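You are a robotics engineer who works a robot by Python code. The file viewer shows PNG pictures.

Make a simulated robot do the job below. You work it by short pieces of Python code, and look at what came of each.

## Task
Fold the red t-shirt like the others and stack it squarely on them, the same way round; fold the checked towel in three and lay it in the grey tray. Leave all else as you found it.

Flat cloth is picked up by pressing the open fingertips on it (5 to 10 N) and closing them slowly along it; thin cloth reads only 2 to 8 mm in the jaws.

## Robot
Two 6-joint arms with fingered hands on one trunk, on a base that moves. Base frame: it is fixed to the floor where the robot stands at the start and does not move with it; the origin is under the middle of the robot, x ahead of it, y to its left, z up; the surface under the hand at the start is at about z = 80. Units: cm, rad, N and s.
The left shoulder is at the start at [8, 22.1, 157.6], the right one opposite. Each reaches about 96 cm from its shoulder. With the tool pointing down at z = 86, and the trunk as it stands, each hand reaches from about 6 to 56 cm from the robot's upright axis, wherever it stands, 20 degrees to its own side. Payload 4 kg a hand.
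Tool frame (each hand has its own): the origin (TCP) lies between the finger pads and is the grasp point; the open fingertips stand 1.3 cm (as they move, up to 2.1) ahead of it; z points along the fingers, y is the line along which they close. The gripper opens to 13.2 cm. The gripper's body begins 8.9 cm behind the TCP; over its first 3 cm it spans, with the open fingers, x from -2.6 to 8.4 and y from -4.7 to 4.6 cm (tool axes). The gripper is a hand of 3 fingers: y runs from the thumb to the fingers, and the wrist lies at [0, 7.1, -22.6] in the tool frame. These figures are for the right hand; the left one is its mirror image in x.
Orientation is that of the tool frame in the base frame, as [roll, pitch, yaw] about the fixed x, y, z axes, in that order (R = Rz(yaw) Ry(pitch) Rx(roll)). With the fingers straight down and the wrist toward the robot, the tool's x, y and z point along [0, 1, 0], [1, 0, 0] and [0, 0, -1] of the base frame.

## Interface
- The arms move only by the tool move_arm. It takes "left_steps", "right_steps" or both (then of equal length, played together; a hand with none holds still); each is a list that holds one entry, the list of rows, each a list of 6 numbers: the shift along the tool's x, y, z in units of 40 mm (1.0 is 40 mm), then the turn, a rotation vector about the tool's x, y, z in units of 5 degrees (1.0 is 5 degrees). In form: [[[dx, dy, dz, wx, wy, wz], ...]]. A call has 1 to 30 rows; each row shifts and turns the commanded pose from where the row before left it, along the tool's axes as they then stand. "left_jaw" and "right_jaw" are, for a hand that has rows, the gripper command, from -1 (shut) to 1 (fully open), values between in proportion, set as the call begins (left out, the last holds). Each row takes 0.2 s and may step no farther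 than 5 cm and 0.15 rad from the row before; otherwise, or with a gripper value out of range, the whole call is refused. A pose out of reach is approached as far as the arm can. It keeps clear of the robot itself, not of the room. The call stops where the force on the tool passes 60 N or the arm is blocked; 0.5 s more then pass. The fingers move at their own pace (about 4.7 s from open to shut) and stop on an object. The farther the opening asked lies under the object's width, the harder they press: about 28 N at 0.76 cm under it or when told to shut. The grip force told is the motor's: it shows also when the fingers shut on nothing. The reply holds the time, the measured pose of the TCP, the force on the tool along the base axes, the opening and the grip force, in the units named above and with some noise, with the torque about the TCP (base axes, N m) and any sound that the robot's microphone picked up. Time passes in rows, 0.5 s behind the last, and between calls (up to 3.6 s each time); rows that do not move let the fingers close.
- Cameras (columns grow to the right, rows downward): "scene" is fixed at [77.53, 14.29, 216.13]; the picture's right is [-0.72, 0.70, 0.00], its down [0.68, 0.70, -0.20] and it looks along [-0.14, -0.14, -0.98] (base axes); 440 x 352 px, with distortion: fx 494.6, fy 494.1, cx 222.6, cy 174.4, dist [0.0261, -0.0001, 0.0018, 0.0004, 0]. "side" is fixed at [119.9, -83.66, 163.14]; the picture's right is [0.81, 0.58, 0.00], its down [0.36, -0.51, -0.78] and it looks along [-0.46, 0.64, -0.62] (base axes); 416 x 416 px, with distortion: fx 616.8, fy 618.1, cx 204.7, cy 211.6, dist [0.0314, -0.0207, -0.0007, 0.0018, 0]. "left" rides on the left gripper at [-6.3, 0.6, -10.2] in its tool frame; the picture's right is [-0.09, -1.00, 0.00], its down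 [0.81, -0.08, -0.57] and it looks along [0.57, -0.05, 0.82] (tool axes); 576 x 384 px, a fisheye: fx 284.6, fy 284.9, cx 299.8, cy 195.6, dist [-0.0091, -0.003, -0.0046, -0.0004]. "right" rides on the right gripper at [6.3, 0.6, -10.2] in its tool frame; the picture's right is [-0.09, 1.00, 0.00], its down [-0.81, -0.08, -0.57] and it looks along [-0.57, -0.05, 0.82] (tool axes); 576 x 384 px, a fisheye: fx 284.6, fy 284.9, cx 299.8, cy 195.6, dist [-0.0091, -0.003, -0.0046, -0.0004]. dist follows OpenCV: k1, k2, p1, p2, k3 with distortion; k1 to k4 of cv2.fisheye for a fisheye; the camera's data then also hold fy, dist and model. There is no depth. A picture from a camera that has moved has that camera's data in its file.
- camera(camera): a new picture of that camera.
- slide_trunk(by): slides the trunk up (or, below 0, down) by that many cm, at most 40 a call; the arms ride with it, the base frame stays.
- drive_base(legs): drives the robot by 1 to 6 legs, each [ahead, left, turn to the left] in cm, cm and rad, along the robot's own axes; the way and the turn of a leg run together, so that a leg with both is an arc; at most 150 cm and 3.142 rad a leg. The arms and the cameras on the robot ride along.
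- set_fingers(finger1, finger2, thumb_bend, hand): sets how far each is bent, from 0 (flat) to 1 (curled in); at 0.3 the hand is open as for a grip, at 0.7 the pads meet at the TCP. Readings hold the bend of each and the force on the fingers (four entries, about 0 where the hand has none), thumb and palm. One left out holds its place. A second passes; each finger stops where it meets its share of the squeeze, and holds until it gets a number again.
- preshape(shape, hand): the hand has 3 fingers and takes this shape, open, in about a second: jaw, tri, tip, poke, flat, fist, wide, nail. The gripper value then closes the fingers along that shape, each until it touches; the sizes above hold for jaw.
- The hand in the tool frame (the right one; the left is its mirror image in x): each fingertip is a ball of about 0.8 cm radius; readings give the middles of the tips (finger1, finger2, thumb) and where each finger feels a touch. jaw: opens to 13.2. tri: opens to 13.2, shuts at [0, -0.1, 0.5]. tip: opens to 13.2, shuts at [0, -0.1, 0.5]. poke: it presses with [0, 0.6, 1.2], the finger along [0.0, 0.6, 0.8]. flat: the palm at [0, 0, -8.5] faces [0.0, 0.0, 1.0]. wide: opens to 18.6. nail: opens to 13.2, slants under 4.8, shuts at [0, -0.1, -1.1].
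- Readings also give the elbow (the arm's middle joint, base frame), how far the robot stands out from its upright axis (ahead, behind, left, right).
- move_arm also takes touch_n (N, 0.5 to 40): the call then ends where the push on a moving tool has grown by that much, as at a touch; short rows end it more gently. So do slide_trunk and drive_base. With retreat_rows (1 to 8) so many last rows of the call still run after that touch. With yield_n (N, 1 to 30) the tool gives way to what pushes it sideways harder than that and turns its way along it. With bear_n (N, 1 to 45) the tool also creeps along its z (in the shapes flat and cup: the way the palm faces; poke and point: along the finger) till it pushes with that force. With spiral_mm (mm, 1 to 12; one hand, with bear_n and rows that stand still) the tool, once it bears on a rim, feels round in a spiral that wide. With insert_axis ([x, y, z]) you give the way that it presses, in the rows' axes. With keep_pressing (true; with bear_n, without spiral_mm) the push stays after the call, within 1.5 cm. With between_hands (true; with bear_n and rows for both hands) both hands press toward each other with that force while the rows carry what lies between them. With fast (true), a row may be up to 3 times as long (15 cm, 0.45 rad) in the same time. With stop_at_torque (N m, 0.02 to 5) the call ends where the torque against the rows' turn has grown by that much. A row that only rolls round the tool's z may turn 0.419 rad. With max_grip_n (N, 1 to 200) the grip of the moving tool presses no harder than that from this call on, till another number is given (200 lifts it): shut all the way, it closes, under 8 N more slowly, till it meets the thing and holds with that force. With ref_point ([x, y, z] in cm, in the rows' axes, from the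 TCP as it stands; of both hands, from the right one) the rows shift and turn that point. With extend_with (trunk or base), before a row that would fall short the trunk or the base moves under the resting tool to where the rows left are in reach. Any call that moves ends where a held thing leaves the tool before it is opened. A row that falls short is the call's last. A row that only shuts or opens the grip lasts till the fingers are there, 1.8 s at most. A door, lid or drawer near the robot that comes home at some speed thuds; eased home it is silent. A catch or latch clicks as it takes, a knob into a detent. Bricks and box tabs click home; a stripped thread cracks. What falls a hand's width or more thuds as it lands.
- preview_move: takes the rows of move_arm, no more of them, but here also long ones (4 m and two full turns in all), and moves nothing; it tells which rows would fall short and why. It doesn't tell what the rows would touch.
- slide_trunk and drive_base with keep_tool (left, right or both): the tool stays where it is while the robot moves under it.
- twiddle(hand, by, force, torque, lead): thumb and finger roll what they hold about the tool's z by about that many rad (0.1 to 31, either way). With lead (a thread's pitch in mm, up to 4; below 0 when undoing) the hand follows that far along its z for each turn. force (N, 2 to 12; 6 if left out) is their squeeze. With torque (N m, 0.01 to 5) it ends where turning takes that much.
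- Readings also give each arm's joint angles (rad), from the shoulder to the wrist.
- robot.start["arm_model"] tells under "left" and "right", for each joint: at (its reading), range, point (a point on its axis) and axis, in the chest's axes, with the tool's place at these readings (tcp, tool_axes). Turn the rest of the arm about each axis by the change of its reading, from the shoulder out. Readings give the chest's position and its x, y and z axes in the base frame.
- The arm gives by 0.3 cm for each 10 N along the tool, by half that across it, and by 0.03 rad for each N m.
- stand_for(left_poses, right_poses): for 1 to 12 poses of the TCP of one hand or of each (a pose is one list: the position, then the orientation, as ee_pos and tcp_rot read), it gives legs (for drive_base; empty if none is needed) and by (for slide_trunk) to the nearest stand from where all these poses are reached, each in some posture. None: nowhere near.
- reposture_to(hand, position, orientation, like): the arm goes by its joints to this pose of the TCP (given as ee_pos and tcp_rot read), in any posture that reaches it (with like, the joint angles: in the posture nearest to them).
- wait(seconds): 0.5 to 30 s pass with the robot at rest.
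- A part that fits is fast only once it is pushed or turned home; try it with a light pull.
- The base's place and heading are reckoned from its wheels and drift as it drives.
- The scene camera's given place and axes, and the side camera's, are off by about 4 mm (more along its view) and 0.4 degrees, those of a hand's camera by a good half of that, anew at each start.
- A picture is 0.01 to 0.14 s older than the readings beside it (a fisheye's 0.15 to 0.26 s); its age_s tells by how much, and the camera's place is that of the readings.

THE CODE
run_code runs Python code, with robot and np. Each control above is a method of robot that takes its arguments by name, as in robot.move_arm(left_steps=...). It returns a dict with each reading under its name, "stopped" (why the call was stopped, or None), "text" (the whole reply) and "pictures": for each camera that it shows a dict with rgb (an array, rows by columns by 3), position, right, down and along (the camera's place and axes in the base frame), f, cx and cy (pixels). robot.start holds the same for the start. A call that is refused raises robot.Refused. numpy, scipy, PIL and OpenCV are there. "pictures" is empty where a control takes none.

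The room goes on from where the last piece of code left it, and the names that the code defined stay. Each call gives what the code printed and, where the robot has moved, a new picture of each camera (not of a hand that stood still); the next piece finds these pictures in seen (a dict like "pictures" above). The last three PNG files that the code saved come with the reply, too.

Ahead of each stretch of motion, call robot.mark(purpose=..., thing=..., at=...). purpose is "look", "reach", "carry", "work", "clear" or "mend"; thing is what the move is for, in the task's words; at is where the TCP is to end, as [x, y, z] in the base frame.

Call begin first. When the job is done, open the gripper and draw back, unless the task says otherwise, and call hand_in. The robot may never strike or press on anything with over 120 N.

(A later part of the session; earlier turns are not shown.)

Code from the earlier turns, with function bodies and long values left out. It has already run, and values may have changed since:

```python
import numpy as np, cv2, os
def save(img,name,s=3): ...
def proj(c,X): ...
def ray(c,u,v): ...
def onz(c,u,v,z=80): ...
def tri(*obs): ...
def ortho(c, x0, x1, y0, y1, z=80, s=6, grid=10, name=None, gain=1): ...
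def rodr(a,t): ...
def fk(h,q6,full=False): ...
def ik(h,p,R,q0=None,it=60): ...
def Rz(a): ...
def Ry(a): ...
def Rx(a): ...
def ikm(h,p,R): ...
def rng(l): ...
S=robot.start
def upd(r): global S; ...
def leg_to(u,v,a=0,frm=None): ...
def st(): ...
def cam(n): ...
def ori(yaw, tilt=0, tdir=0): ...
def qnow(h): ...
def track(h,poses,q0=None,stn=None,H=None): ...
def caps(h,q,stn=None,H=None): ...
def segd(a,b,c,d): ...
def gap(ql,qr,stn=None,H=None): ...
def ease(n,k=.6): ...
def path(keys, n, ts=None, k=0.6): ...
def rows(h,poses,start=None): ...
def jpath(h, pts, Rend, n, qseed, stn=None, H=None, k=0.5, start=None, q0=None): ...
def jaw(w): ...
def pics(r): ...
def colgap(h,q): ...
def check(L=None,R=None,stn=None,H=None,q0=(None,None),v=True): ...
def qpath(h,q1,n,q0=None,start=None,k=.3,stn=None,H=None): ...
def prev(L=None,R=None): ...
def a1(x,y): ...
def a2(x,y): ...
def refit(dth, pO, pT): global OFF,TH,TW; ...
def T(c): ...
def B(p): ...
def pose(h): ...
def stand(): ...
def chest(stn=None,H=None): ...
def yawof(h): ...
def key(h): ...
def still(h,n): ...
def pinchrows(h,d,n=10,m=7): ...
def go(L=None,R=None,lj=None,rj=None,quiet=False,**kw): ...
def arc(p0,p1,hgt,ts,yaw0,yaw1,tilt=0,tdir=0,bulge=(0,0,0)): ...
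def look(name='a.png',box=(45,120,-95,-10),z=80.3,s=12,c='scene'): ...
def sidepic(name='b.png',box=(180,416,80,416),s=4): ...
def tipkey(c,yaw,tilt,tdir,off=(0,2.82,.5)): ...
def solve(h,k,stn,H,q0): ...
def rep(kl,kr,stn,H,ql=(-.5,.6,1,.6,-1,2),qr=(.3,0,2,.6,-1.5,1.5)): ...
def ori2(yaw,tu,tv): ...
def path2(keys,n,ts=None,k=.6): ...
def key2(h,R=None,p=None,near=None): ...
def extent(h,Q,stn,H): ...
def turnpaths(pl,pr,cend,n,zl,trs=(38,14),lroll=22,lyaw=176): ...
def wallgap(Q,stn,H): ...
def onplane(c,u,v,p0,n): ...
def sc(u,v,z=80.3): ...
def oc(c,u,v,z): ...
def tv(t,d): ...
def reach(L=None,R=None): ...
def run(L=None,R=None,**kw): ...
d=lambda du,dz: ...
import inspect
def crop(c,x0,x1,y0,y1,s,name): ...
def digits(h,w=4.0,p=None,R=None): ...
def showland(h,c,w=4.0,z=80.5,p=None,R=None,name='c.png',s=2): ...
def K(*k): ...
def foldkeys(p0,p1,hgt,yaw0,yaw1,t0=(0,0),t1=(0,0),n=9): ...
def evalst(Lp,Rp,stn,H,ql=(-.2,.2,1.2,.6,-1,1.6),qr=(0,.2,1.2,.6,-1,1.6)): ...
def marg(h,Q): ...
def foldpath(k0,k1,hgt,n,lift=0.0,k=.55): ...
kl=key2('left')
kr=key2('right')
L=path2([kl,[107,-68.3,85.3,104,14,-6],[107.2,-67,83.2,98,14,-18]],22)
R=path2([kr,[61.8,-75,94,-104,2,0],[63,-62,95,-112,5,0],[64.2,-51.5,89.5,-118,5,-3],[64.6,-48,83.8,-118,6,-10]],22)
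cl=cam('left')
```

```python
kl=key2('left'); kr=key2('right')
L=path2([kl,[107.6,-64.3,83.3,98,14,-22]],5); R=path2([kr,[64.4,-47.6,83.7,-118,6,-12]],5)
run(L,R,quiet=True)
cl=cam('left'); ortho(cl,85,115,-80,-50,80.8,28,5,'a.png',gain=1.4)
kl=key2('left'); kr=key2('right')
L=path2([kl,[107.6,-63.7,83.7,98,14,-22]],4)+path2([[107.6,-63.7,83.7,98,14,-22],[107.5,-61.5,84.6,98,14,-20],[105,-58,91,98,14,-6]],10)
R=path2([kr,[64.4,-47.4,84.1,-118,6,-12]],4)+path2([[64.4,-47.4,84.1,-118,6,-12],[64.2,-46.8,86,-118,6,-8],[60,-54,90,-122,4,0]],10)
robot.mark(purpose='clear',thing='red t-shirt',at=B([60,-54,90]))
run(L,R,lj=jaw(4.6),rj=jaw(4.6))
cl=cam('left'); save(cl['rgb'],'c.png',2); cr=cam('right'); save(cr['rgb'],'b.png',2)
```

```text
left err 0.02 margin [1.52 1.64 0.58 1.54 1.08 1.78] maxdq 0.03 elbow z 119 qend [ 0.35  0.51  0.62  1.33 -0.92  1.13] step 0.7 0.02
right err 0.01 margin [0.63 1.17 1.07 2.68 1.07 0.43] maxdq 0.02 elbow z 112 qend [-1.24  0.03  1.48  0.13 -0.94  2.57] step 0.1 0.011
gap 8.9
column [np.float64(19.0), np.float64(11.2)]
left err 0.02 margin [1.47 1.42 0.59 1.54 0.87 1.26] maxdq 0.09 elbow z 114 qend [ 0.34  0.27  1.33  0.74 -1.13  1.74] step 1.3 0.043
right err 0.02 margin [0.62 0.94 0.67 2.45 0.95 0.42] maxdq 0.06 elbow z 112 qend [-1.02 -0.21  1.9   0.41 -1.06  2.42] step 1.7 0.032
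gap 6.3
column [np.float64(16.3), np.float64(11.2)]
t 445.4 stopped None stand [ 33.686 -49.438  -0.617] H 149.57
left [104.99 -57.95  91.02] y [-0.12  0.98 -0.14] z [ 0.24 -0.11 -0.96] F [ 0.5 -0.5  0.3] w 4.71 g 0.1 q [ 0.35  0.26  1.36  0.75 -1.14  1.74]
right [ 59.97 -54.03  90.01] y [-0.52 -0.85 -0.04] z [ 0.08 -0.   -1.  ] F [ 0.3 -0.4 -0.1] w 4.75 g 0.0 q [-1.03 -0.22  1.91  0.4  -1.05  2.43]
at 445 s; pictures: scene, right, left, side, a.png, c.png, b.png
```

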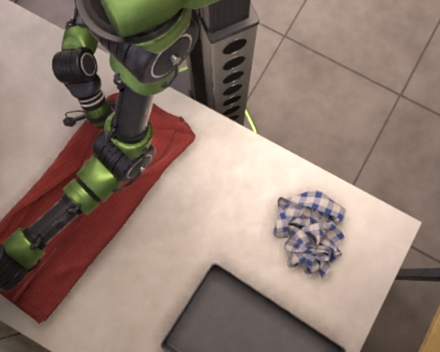

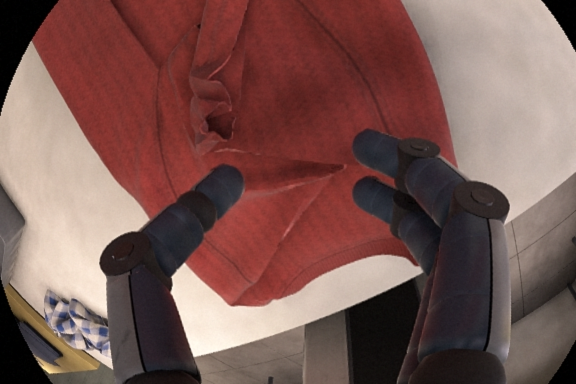

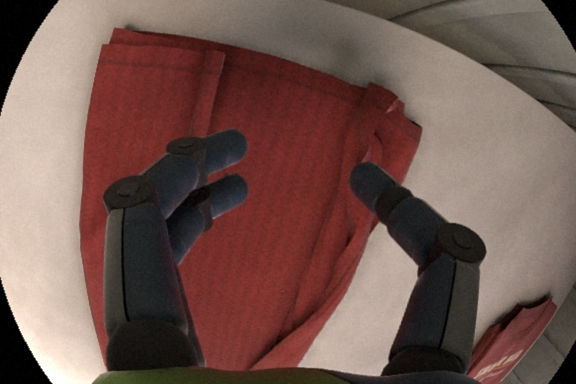

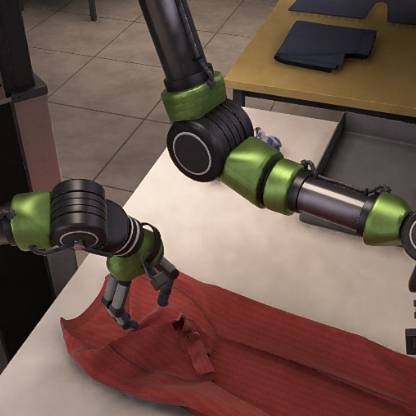

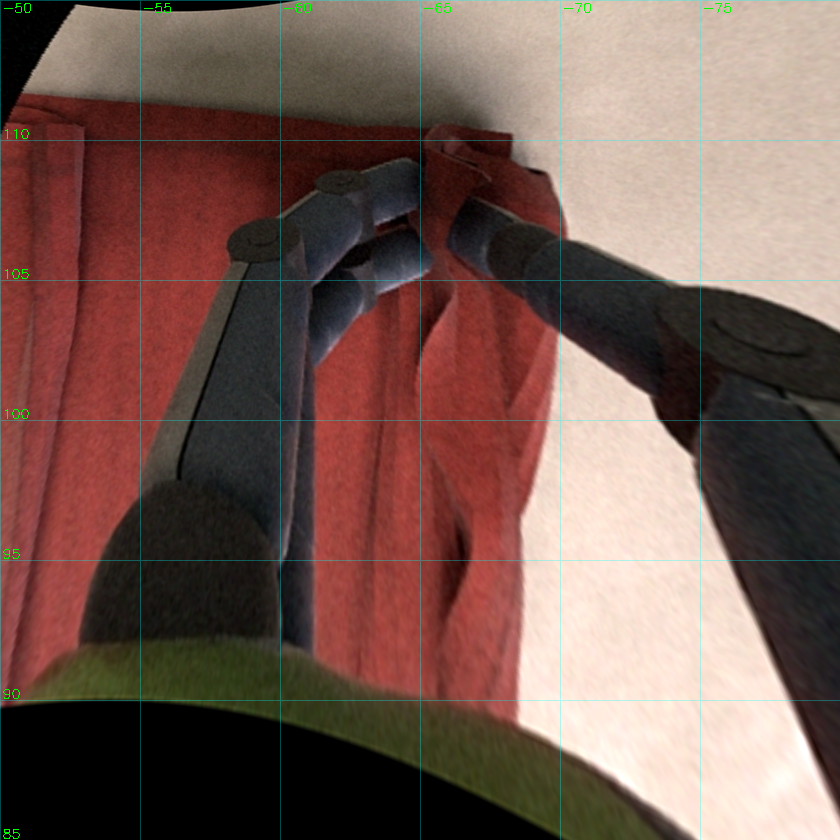

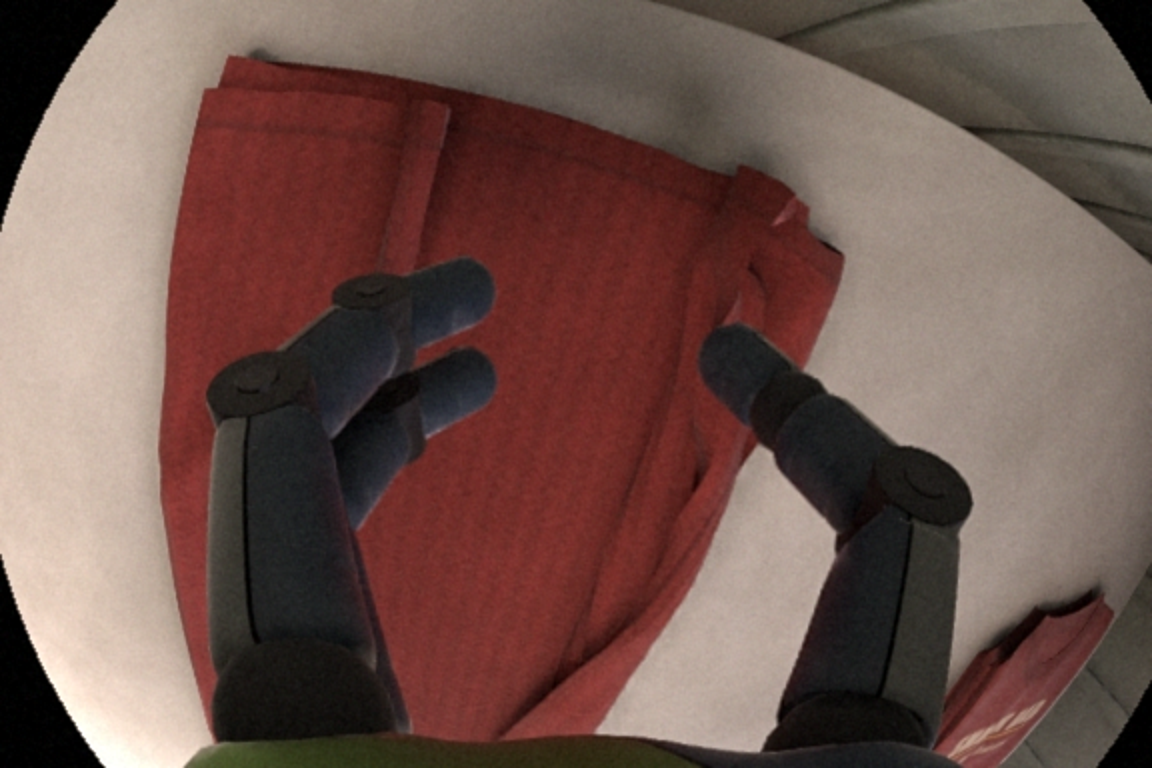

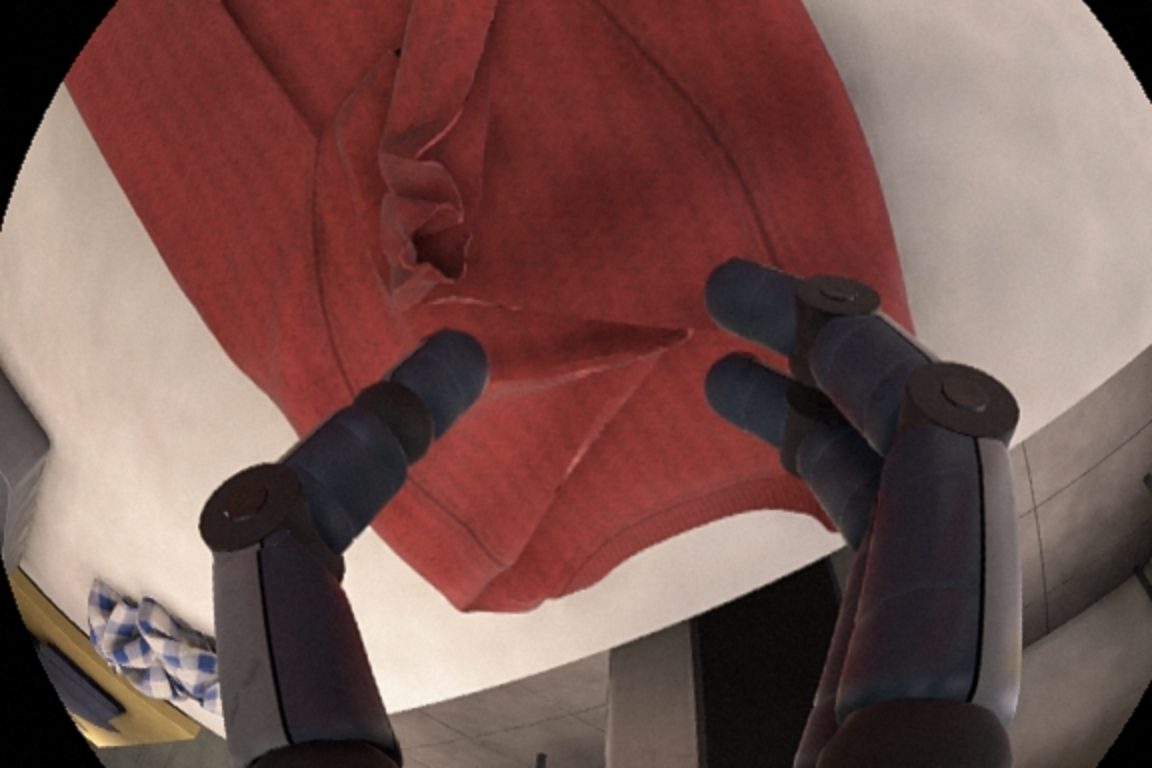

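```python
st()
print(stand(), key2('left'), key2('right'))
look('s1',(36,122,-85,-15),80.5,10,c='scene')
look('s2',(36,122,-85,-15),80.5,10,c='side')
import inspect
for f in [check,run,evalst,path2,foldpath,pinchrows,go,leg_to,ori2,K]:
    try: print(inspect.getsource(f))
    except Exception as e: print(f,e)
```

```text
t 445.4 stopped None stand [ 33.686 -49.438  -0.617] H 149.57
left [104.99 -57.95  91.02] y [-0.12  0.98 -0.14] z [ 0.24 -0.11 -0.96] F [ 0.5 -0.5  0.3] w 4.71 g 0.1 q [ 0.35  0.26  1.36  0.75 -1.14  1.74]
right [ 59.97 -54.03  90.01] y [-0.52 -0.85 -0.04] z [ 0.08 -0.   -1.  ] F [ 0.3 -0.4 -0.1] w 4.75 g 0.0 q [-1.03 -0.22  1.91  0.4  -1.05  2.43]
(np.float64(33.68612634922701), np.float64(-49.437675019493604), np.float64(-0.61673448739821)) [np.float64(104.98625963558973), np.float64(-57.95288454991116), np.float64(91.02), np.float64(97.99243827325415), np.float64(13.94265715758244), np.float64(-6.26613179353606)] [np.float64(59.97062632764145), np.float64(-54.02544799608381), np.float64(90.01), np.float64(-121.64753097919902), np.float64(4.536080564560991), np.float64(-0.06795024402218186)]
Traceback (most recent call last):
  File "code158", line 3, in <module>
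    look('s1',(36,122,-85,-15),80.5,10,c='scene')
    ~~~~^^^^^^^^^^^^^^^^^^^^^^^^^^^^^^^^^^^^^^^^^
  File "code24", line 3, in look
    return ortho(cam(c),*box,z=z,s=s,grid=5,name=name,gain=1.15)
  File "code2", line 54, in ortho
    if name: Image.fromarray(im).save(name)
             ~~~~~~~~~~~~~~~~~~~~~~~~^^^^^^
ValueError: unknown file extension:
at 445 s; pictures: none, as the robot has not moved
```

```python
look('s1.png',(36,122,-85,-15),80.5,10,c='scene')
look('s2.png',(36,122,-85,-15),80.5,10,c='side')
```

```text
at 445 s; pictures: s1.png, s2.png
```

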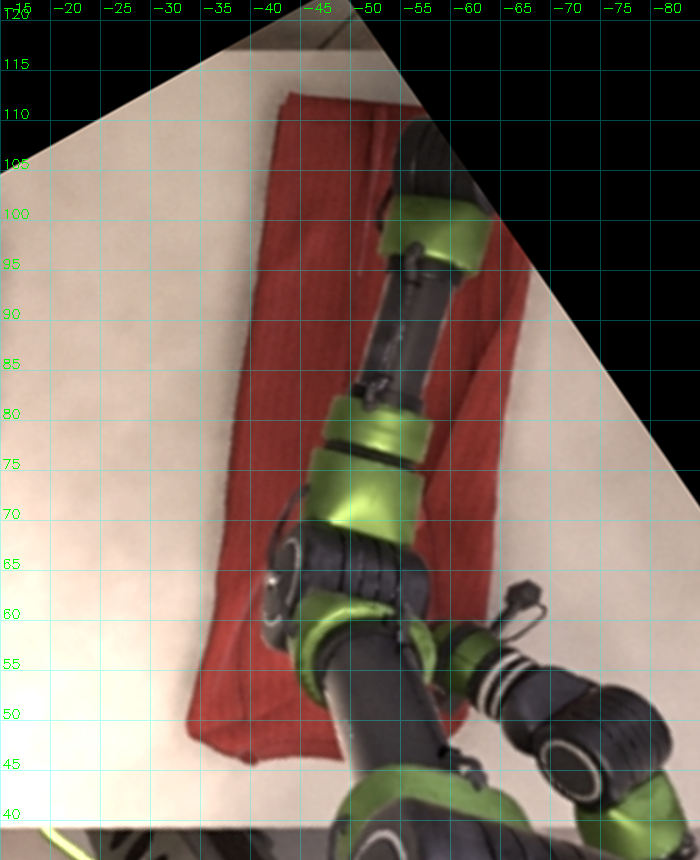

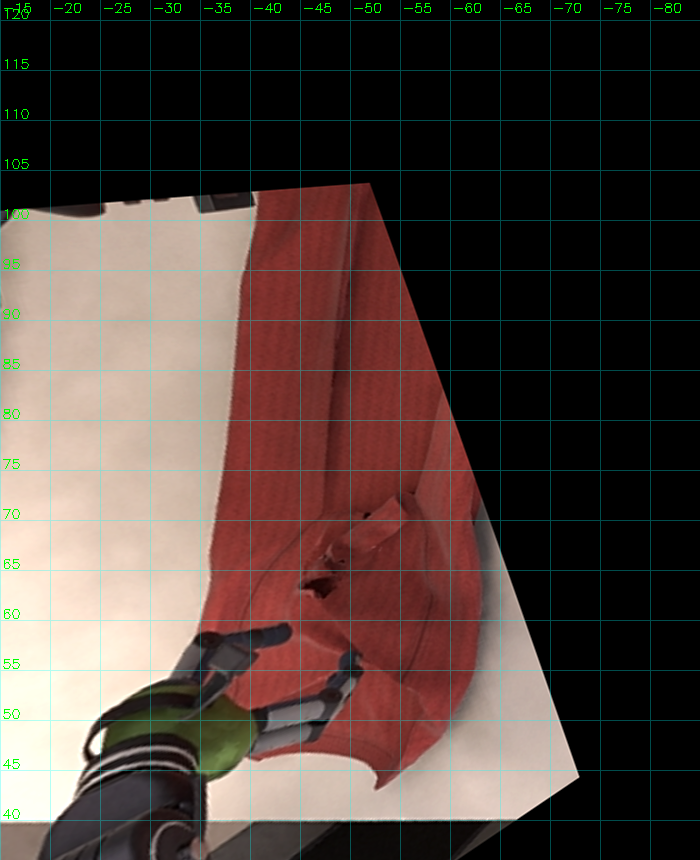

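```python
c=cam('side'); save(c['rgb'],'a.png',2)
cl=cam('left'); cr=cam('right')
save(cl['rgb'],'b.png',2); save(cr['rgb'],'c.png',2)
```

```text
at 445 s; pictures: a.png, b.png, c.png
```

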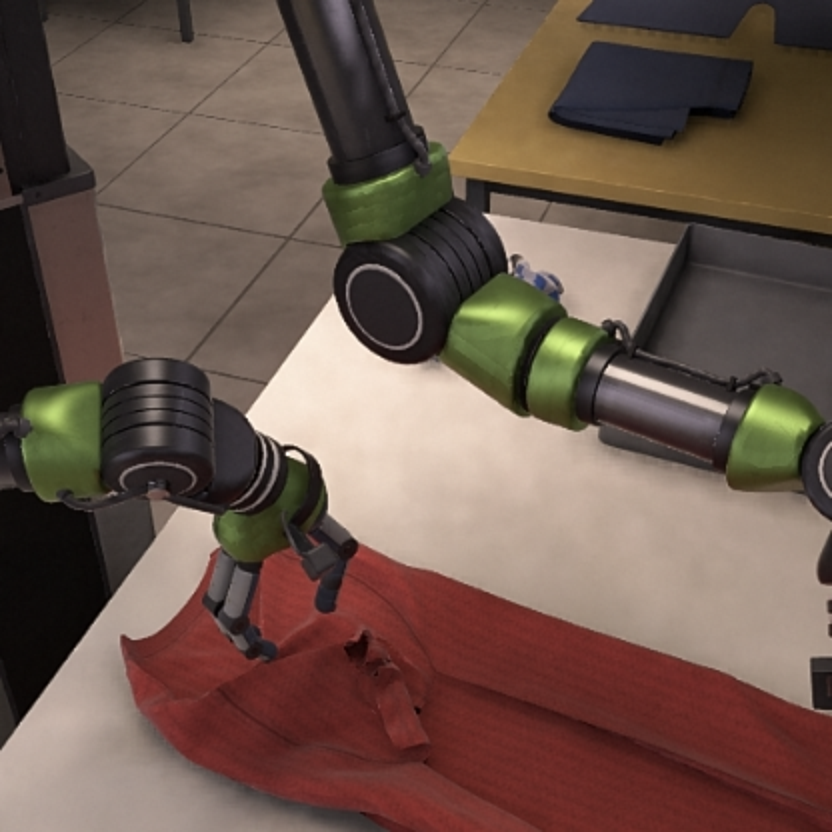

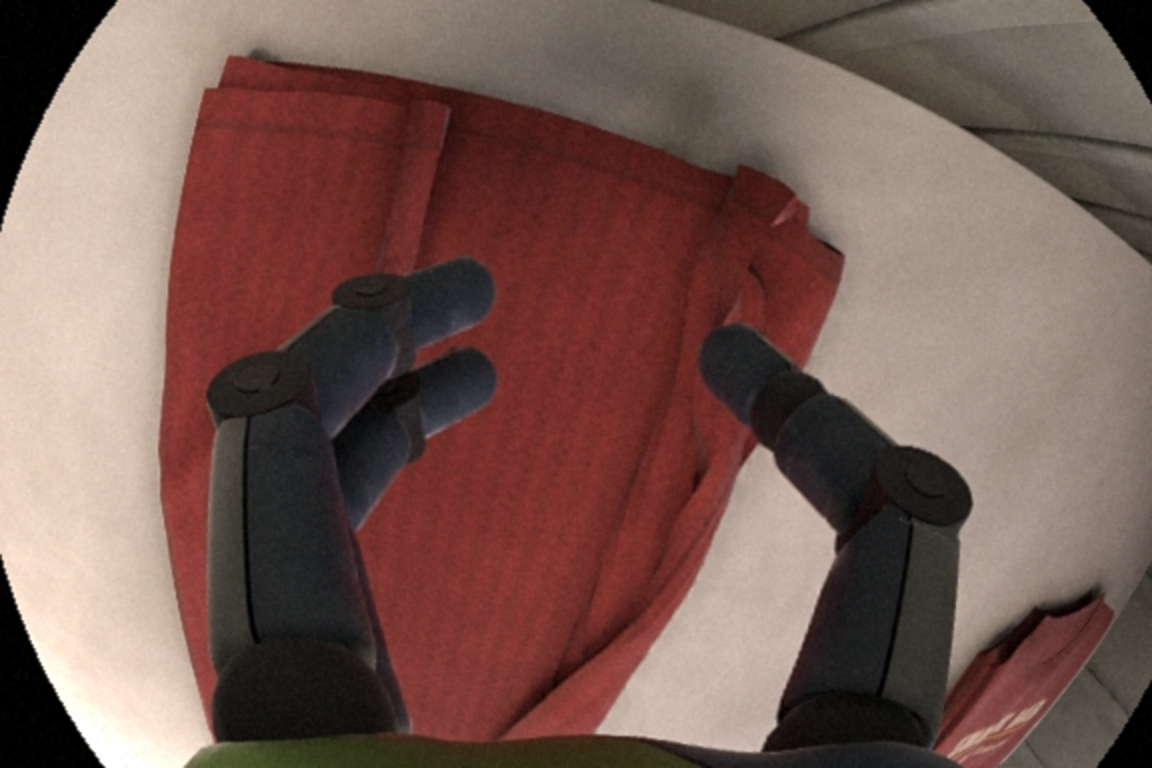

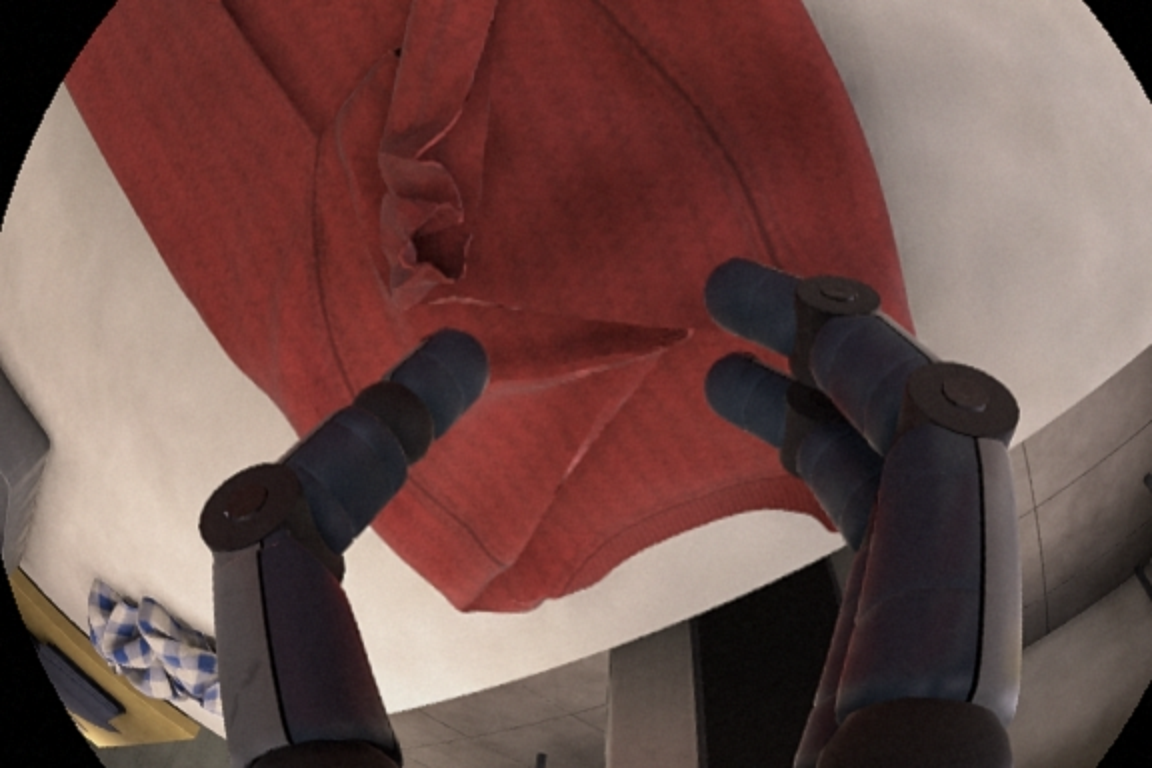

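```python
ortho(cl,85,120,-80,-35,80.8,22,5,'a.png',1.5)
ortho(cr,38,80,-75,-28,81,20,5,'b.png',1.5)
crop(cl,230,450,60,384,4,'c.png')
```

```text
at 445 s; pictures: a.png, b.png, c.png
```

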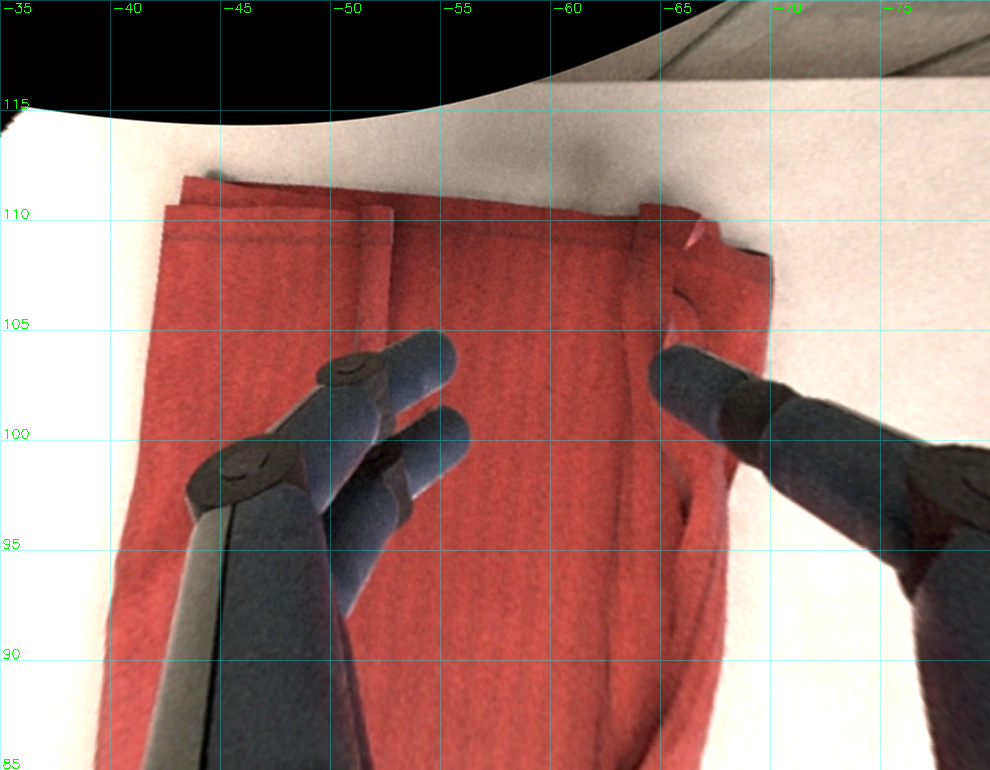

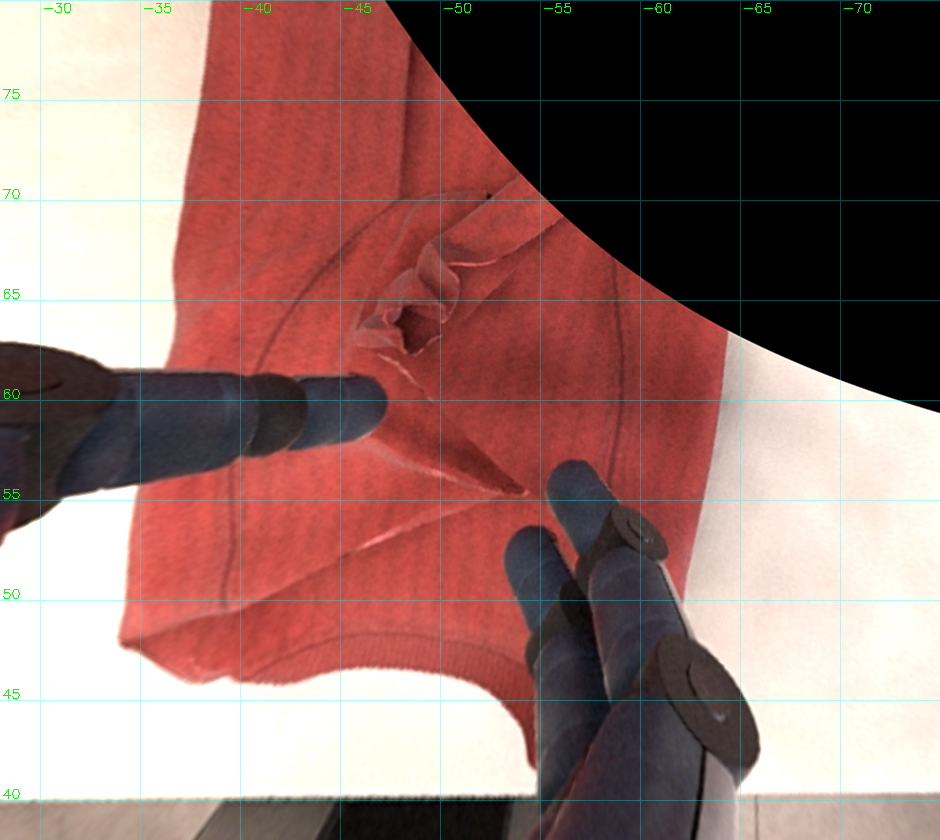

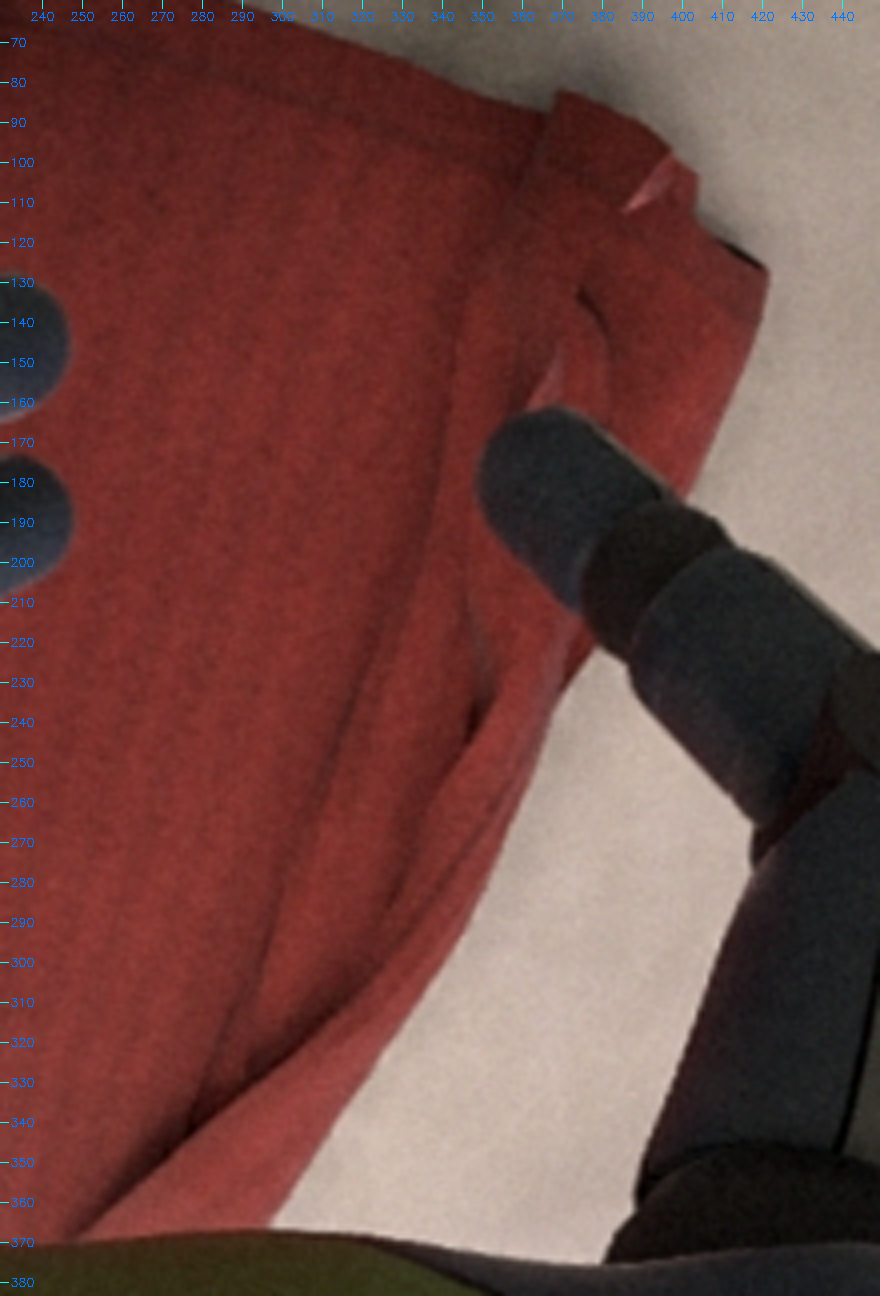

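```python
import cv2
from PIL import Image
ims=[cam('left')['rgb'].astype(float) for i in range(6)]
m=np.mean(ims,0)
def enh(m,x0,x1,y0,y1,s,name,lo=None,hi=None,ch=0):
    g=m[y0:y1,x0:x1,ch]
    g=cv2.resize(g,None,fx=s,fy=s,interpolation=cv2.INTER_CUBIC)
    lo=lo if lo is not None else np.percentile(g,2); hi=hi if hi is not None else np.percentile(g,98)
    g=np.clip((g-lo)/(hi-lo),0,1)*255
    Image.fromarray(g.astype(np.uint8)).save(name)
enh(m,320,440,70,220,7,'a.png',50,150)
enh(m,230,400,190,375,6,'b.png',50,160)
ims=[cam('side')['rgb'].astype(float) for i in range(6)]
m2=np.mean(ims,0)
enh(m2,50,416,260,416,3,'c.png',50,170)
```

```text
at 445 s; pictures: a.png, b.png, c.png
```

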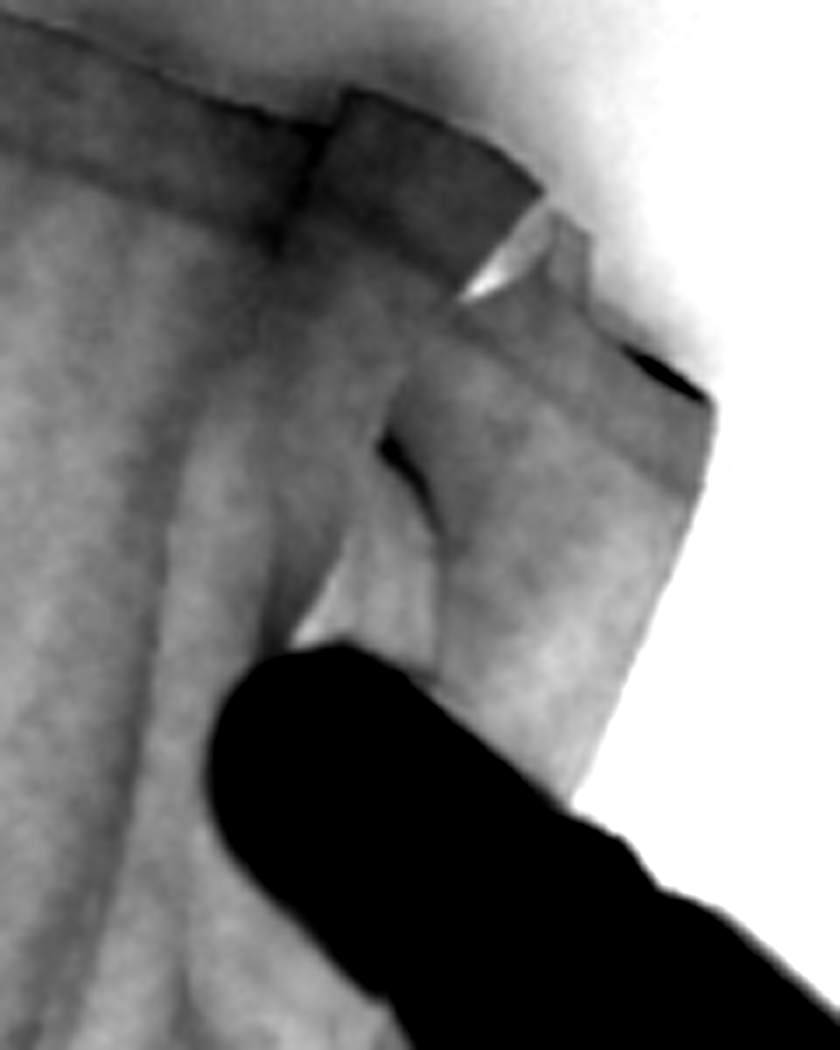

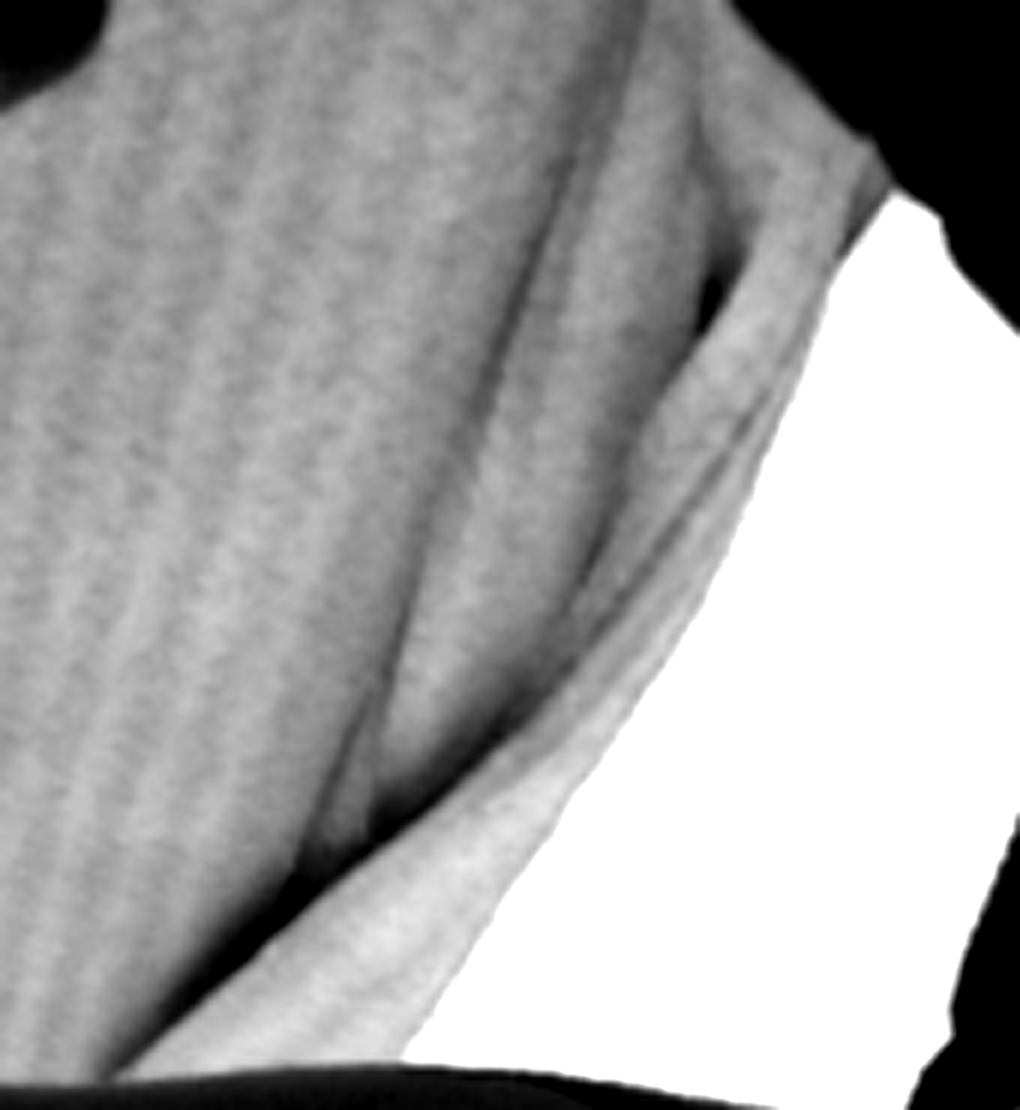

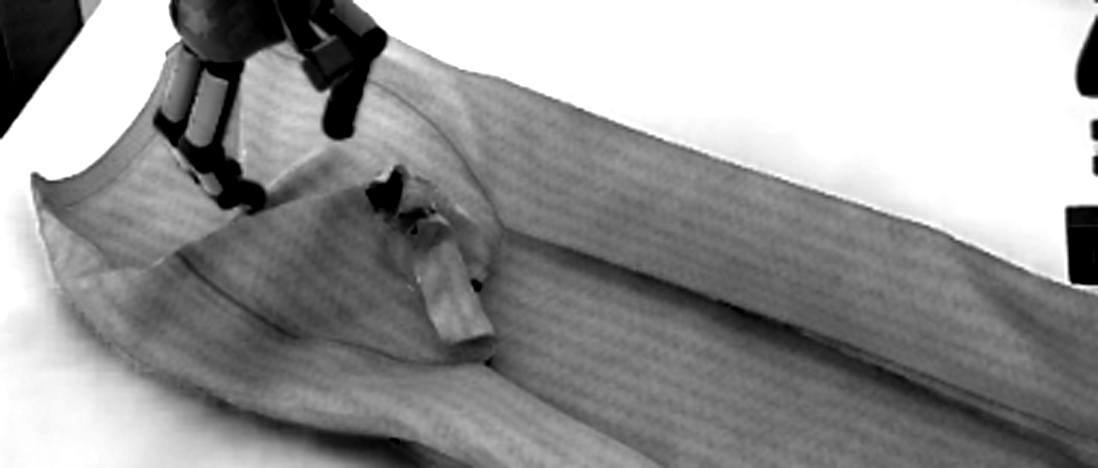

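```python
print(robot.start['arm_model']['left'].keys() if isinstance(robot.start['arm_model']['left'],dict) else '')
print([ (j['range']) for j in robot.start['arm_model']['left']['joints']] if 'joints' in robot.start['arm_model']['left'] else robot.start['arm_model']['left'])
for H in (150,157):
  for yaw in (110,125,135,150):
    out=[]
    for (x,z,tu) in [(52,81,0),(46,81,0),(32,92,0),(38,102,0),(45,102,0),(55,83,-25),(55,83,0),(32,113,0),(40,115,0)]:
        eL,eR,gap,cg,QL,QR=evalst([K(x,9.5,z,yaw,tu,0)],[K(x,-9.5,z,-yaw,tu,0)],(0,0,0),H)
        out.append('%d/%d/%d:e%.1f m%.2f g%.0f'%(x,z,tu,eL,np.min(marg('left',QL)),gap))
    print(H,yaw,' | '.join(out))
```

```text
dict_keys(['at', 'range', 'point', 'axis', 'slides', 'tcp', 'tool_axes'])
{'at': [0.27314, 0.74473, 0.0, 0.49882, -0.18343, -1.91637, -0.27297], 'range': [[-1.8675, 1.8675], [-1.15192, 2.16421], [0.0, 0.0], [0.03491, 2.56563], [-2.86234, 2.86234], [-2.00713, 2.00713], [-3.00197, 3.00197]], 'point': [[7.39, 22.02, 10.41], [7.43, 22.02, 0.05], [14.8, 24.08, -8.19], [34.68, 29.64, -24.85], [43.51, 32.11, -31.93], [64.74, 38.05, -39.32], [60.27, 38.04, -44.71]], 'axis': [[-0.0036, -0.0004, 1.0], [0.2697, -0.9629, 0.0006], [0.0, 0.0, 0.0], [0.2697, -0.9629, 0.0006], [-0.913, -0.2555, 0.3179], [0.2094, -0.9625, -0.1724], [0.6387, 0.0011, 0.7695]], 'slides': [False, False, False, False, False, False, False], 'tcp': [57.8, 38.04, -61.92], 'tool_axes': [[-0.002, 1.0, 0.0002], [1.0, 0.002, 0.0054], [0.0054, 0.0003, -1.0]]}
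Traceback (most recent call last):
  File "code163", line 7, in <module>
    eL,eR,gap,cg,QL,QR=evalst([K(x,9.5,z,yaw,tu,0)],[K(x,-9.5,z,-yaw,tu,0)],(0,0,0),H)
                       ~~~~~~^^^^^^^^^^^^^^^^^^^^^^^^^^^^^^^^^^^^^^^^^^^^^^^^^^^^^^^^^
  File "code109", line 12, in evalst
    g=min(gap(a,b,stn,H) for a,b in zip(QL,QR))
  File "code109", line 12, in <genexpr>
    g=min(gap(a,b,stn,H) for a,b in zip(QL,QR))
          ~~~^^^^^^^^^^^
TypeError: 'numpy.float64' object is not callable
at 445 s; pictures: none, as the robot has not moved
```

```python
import linecache,re
srcs={k:''.join(v[2]) for k,v in linecache.cache.items() if k.startswith('code') and len(v)>2}
print(len(srcs))
def showdef(nm,last=True):
    hits=[]
    for k,s in srcs.items():
        m_=re.search(r'^def %s\(.*?(?=^\S)'%nm,s+'\nX',re.S|re.M)
        if m_: hits.append((int(k[4:]),m_.group(0)))
    hits.sort()
    return hits[-1] if hits else None
for nm in ['gap','evalst','marg','check','run','go','track','path2','foldpath','pinchrows','showland','digits','refit']:
    print(showdef(nm))
```

```text
165
(9, "def gap(ql,qr,stn=None,H=None):\n    return min(segd(a,b,c,d)-r-s for a,b,r in caps('left',ql,stn,H) for c,d,s in caps('right',qr,stn,H))\n")
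(109, "def evalst(Lp,Rp,stn,H,ql=(-.2,.2,1.2,.6,-1,1.6),qr=(0,.2,1.2,.6,-1,1.6)):\n    res=[]\n    QL,EL=track('left',[Lp[0]]*2+Lp,np.array(ql),stn,H); QR,ER=track('right',[Rp[0]]*2+Rp,np.array(qr),stn,H)\n    QL,EL,QR,ER=QL[2:],EL[2:],QR[2:],ER[2:]\n    g=min(gap(a,b,stn,H) for a,b in zip(QL,QR))\n    cg=min(min(colgap('left',a) for a in QL),min(colgap('right',a) for a in QR))\n    return EL.max(),ER.max(),g,cg,QL,QR\n")
(110, "def marg(h,Q): return np.minimum(Q-MD[h]['lo'],MD[h]['hi']-Q).min()\n")
(12, "def check(L=None,R=None,stn=None,H=None,q0=(None,None),v=True):\n    o=_check(L,R,stn,H,q0,v)\n    if v: print('column',[round(min(colgap(h,x) for x in track(h,ps,q,stn,H)[0]),1) for h,ps,q in (('left',L,q0[0]),('right',R,q0[1])) if ps is not None])\n    return o\n")
(69, 'def run(L=None,R=None,**kw):\n    check(L,R); reach(L,R); return go(L,R,**kw)\n')
(19, "def go(L=None,R=None,lj=None,rj=None,quiet=False,**kw):\n    a={}\n    if L is not None: a['left_steps']=[rows('left',L)]\n    if R is not None: a['right_steps']=[rows('right',R)]\n    if lj is not None: a['left_jaw']=lj\n    if rj is not None: a['right_jaw']=rj\n    r=upd(robot.move_arm(**a,**kw))\n    extra=[l for l in r['text'].split('\\n') if not l.startswith(('left_','right_','time_s','trunk travel','robot x','stands out','chest ','left joints allow','right joints allow'))]\n    if extra: print('>>',extra)\n    if not quiet: st()\n    return r\n")
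(9, 'def track(h,poses,q0=None,stn=None,H=None):\n    c,C=chest(stn,H); q=qnow(h) if q0 is None else q0; Q=[];E=[]\n    for p,R in poses:\n        q,e=ik(h,C.T@(p-c),C.T@R,q); Q.append(q);E.append(e)\n    return np.array(Q),np.array(E)\n')
(49, 'def path2(keys,n,ts=None,k=.6):\n    K=np.array(keys,float)\n    if ts is None:\n        d=np.maximum(np.linalg.norm(np.diff(K[:,:3],axis=0),axis=1),np.linalg.norm(np.diff(K[:,3:6],axis=0),axis=1)*.55)+1e-3\n        ts=np.r_[0,np.cumsum(d)]/d.sum()\n    return [(a[:3],ori2(*a[3:])) for a in PchipInterpolator(ts,K)(ease(n,k))]\n')
(127, 'def foldpath(k0,k1,hgt,n,lift=0.0,k=.55):\n    k0=np.array(k0,float);k1=np.array(k1,float); out=[]\n    for s in ease(n,k):\n        a=np.pi*s; f=(1-np.cos(a))/2\n        q=k0*(1-f)+k1*f; q[2]+=hgt*np.sin(a)\n        g=s*s*(3-2*s); q[3:]=k0[3:]*(1-g)+k1[3:]*g\n        out.append((q[:3],ori2(*q[3:])))\n    return out\n')
(19, 'def pinchrows(h,d,n=10,m=7):\n    p,R=pose(h); y=R[:,1].copy(); y[2]=0; y/=np.linalg.norm(y)\n    return [(p+y*d*min(1,(i+1)/m),R) for i in range(n)]\n')
(89, "def showland(h,c,w=4.0,z=80.5,p=None,R=None,name='c.png',s=2):\n    im=cv2.resize(c['rgb'],None,fx=s,fy=s,interpolation=cv2.INTER_CUBIC).copy()\n    for q in digits(h,w,p,R):\n        for a in np.linspace(0,2*np.pi,24):\n            x=np.ravel(proj(c,np.array([q[0]+.8*np.cos(a),q[1]+.8*np.sin(a),z])))\n            cv2.circle(im,(int((x[0]+.5)*s),int((x[1]+.5)*s)),1,(0,255,0),-1)\n    Image.fromarray(im).save(name)\n")
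(89, 'def digits(h,w=4.0,p=None,R=None):\n    if p is None: p,R=pose(h)\n    a=w/2+.85\n    return [p+R@np.array(o) for o in ((1.2,a,.5),(-1.2,a,.5),(0,-a,.4))]\n')
(16, 'def refit(dth,pO,pT):\n    # the point seen at pO (present table frame) is truly at pT; table axes are turned by dth degrees\n    global TH,TW,OFF\n    b=TW@(np.array([pO[0],pO[1],0.])+OFF); TH+=np.radians(dth); TW=rodr([0,0,1],TH); OFF=TW.T@b-np.array([pT[0],pT[1],0.])\n')
at 445 s; pictures: none, as the robot has not moved
```

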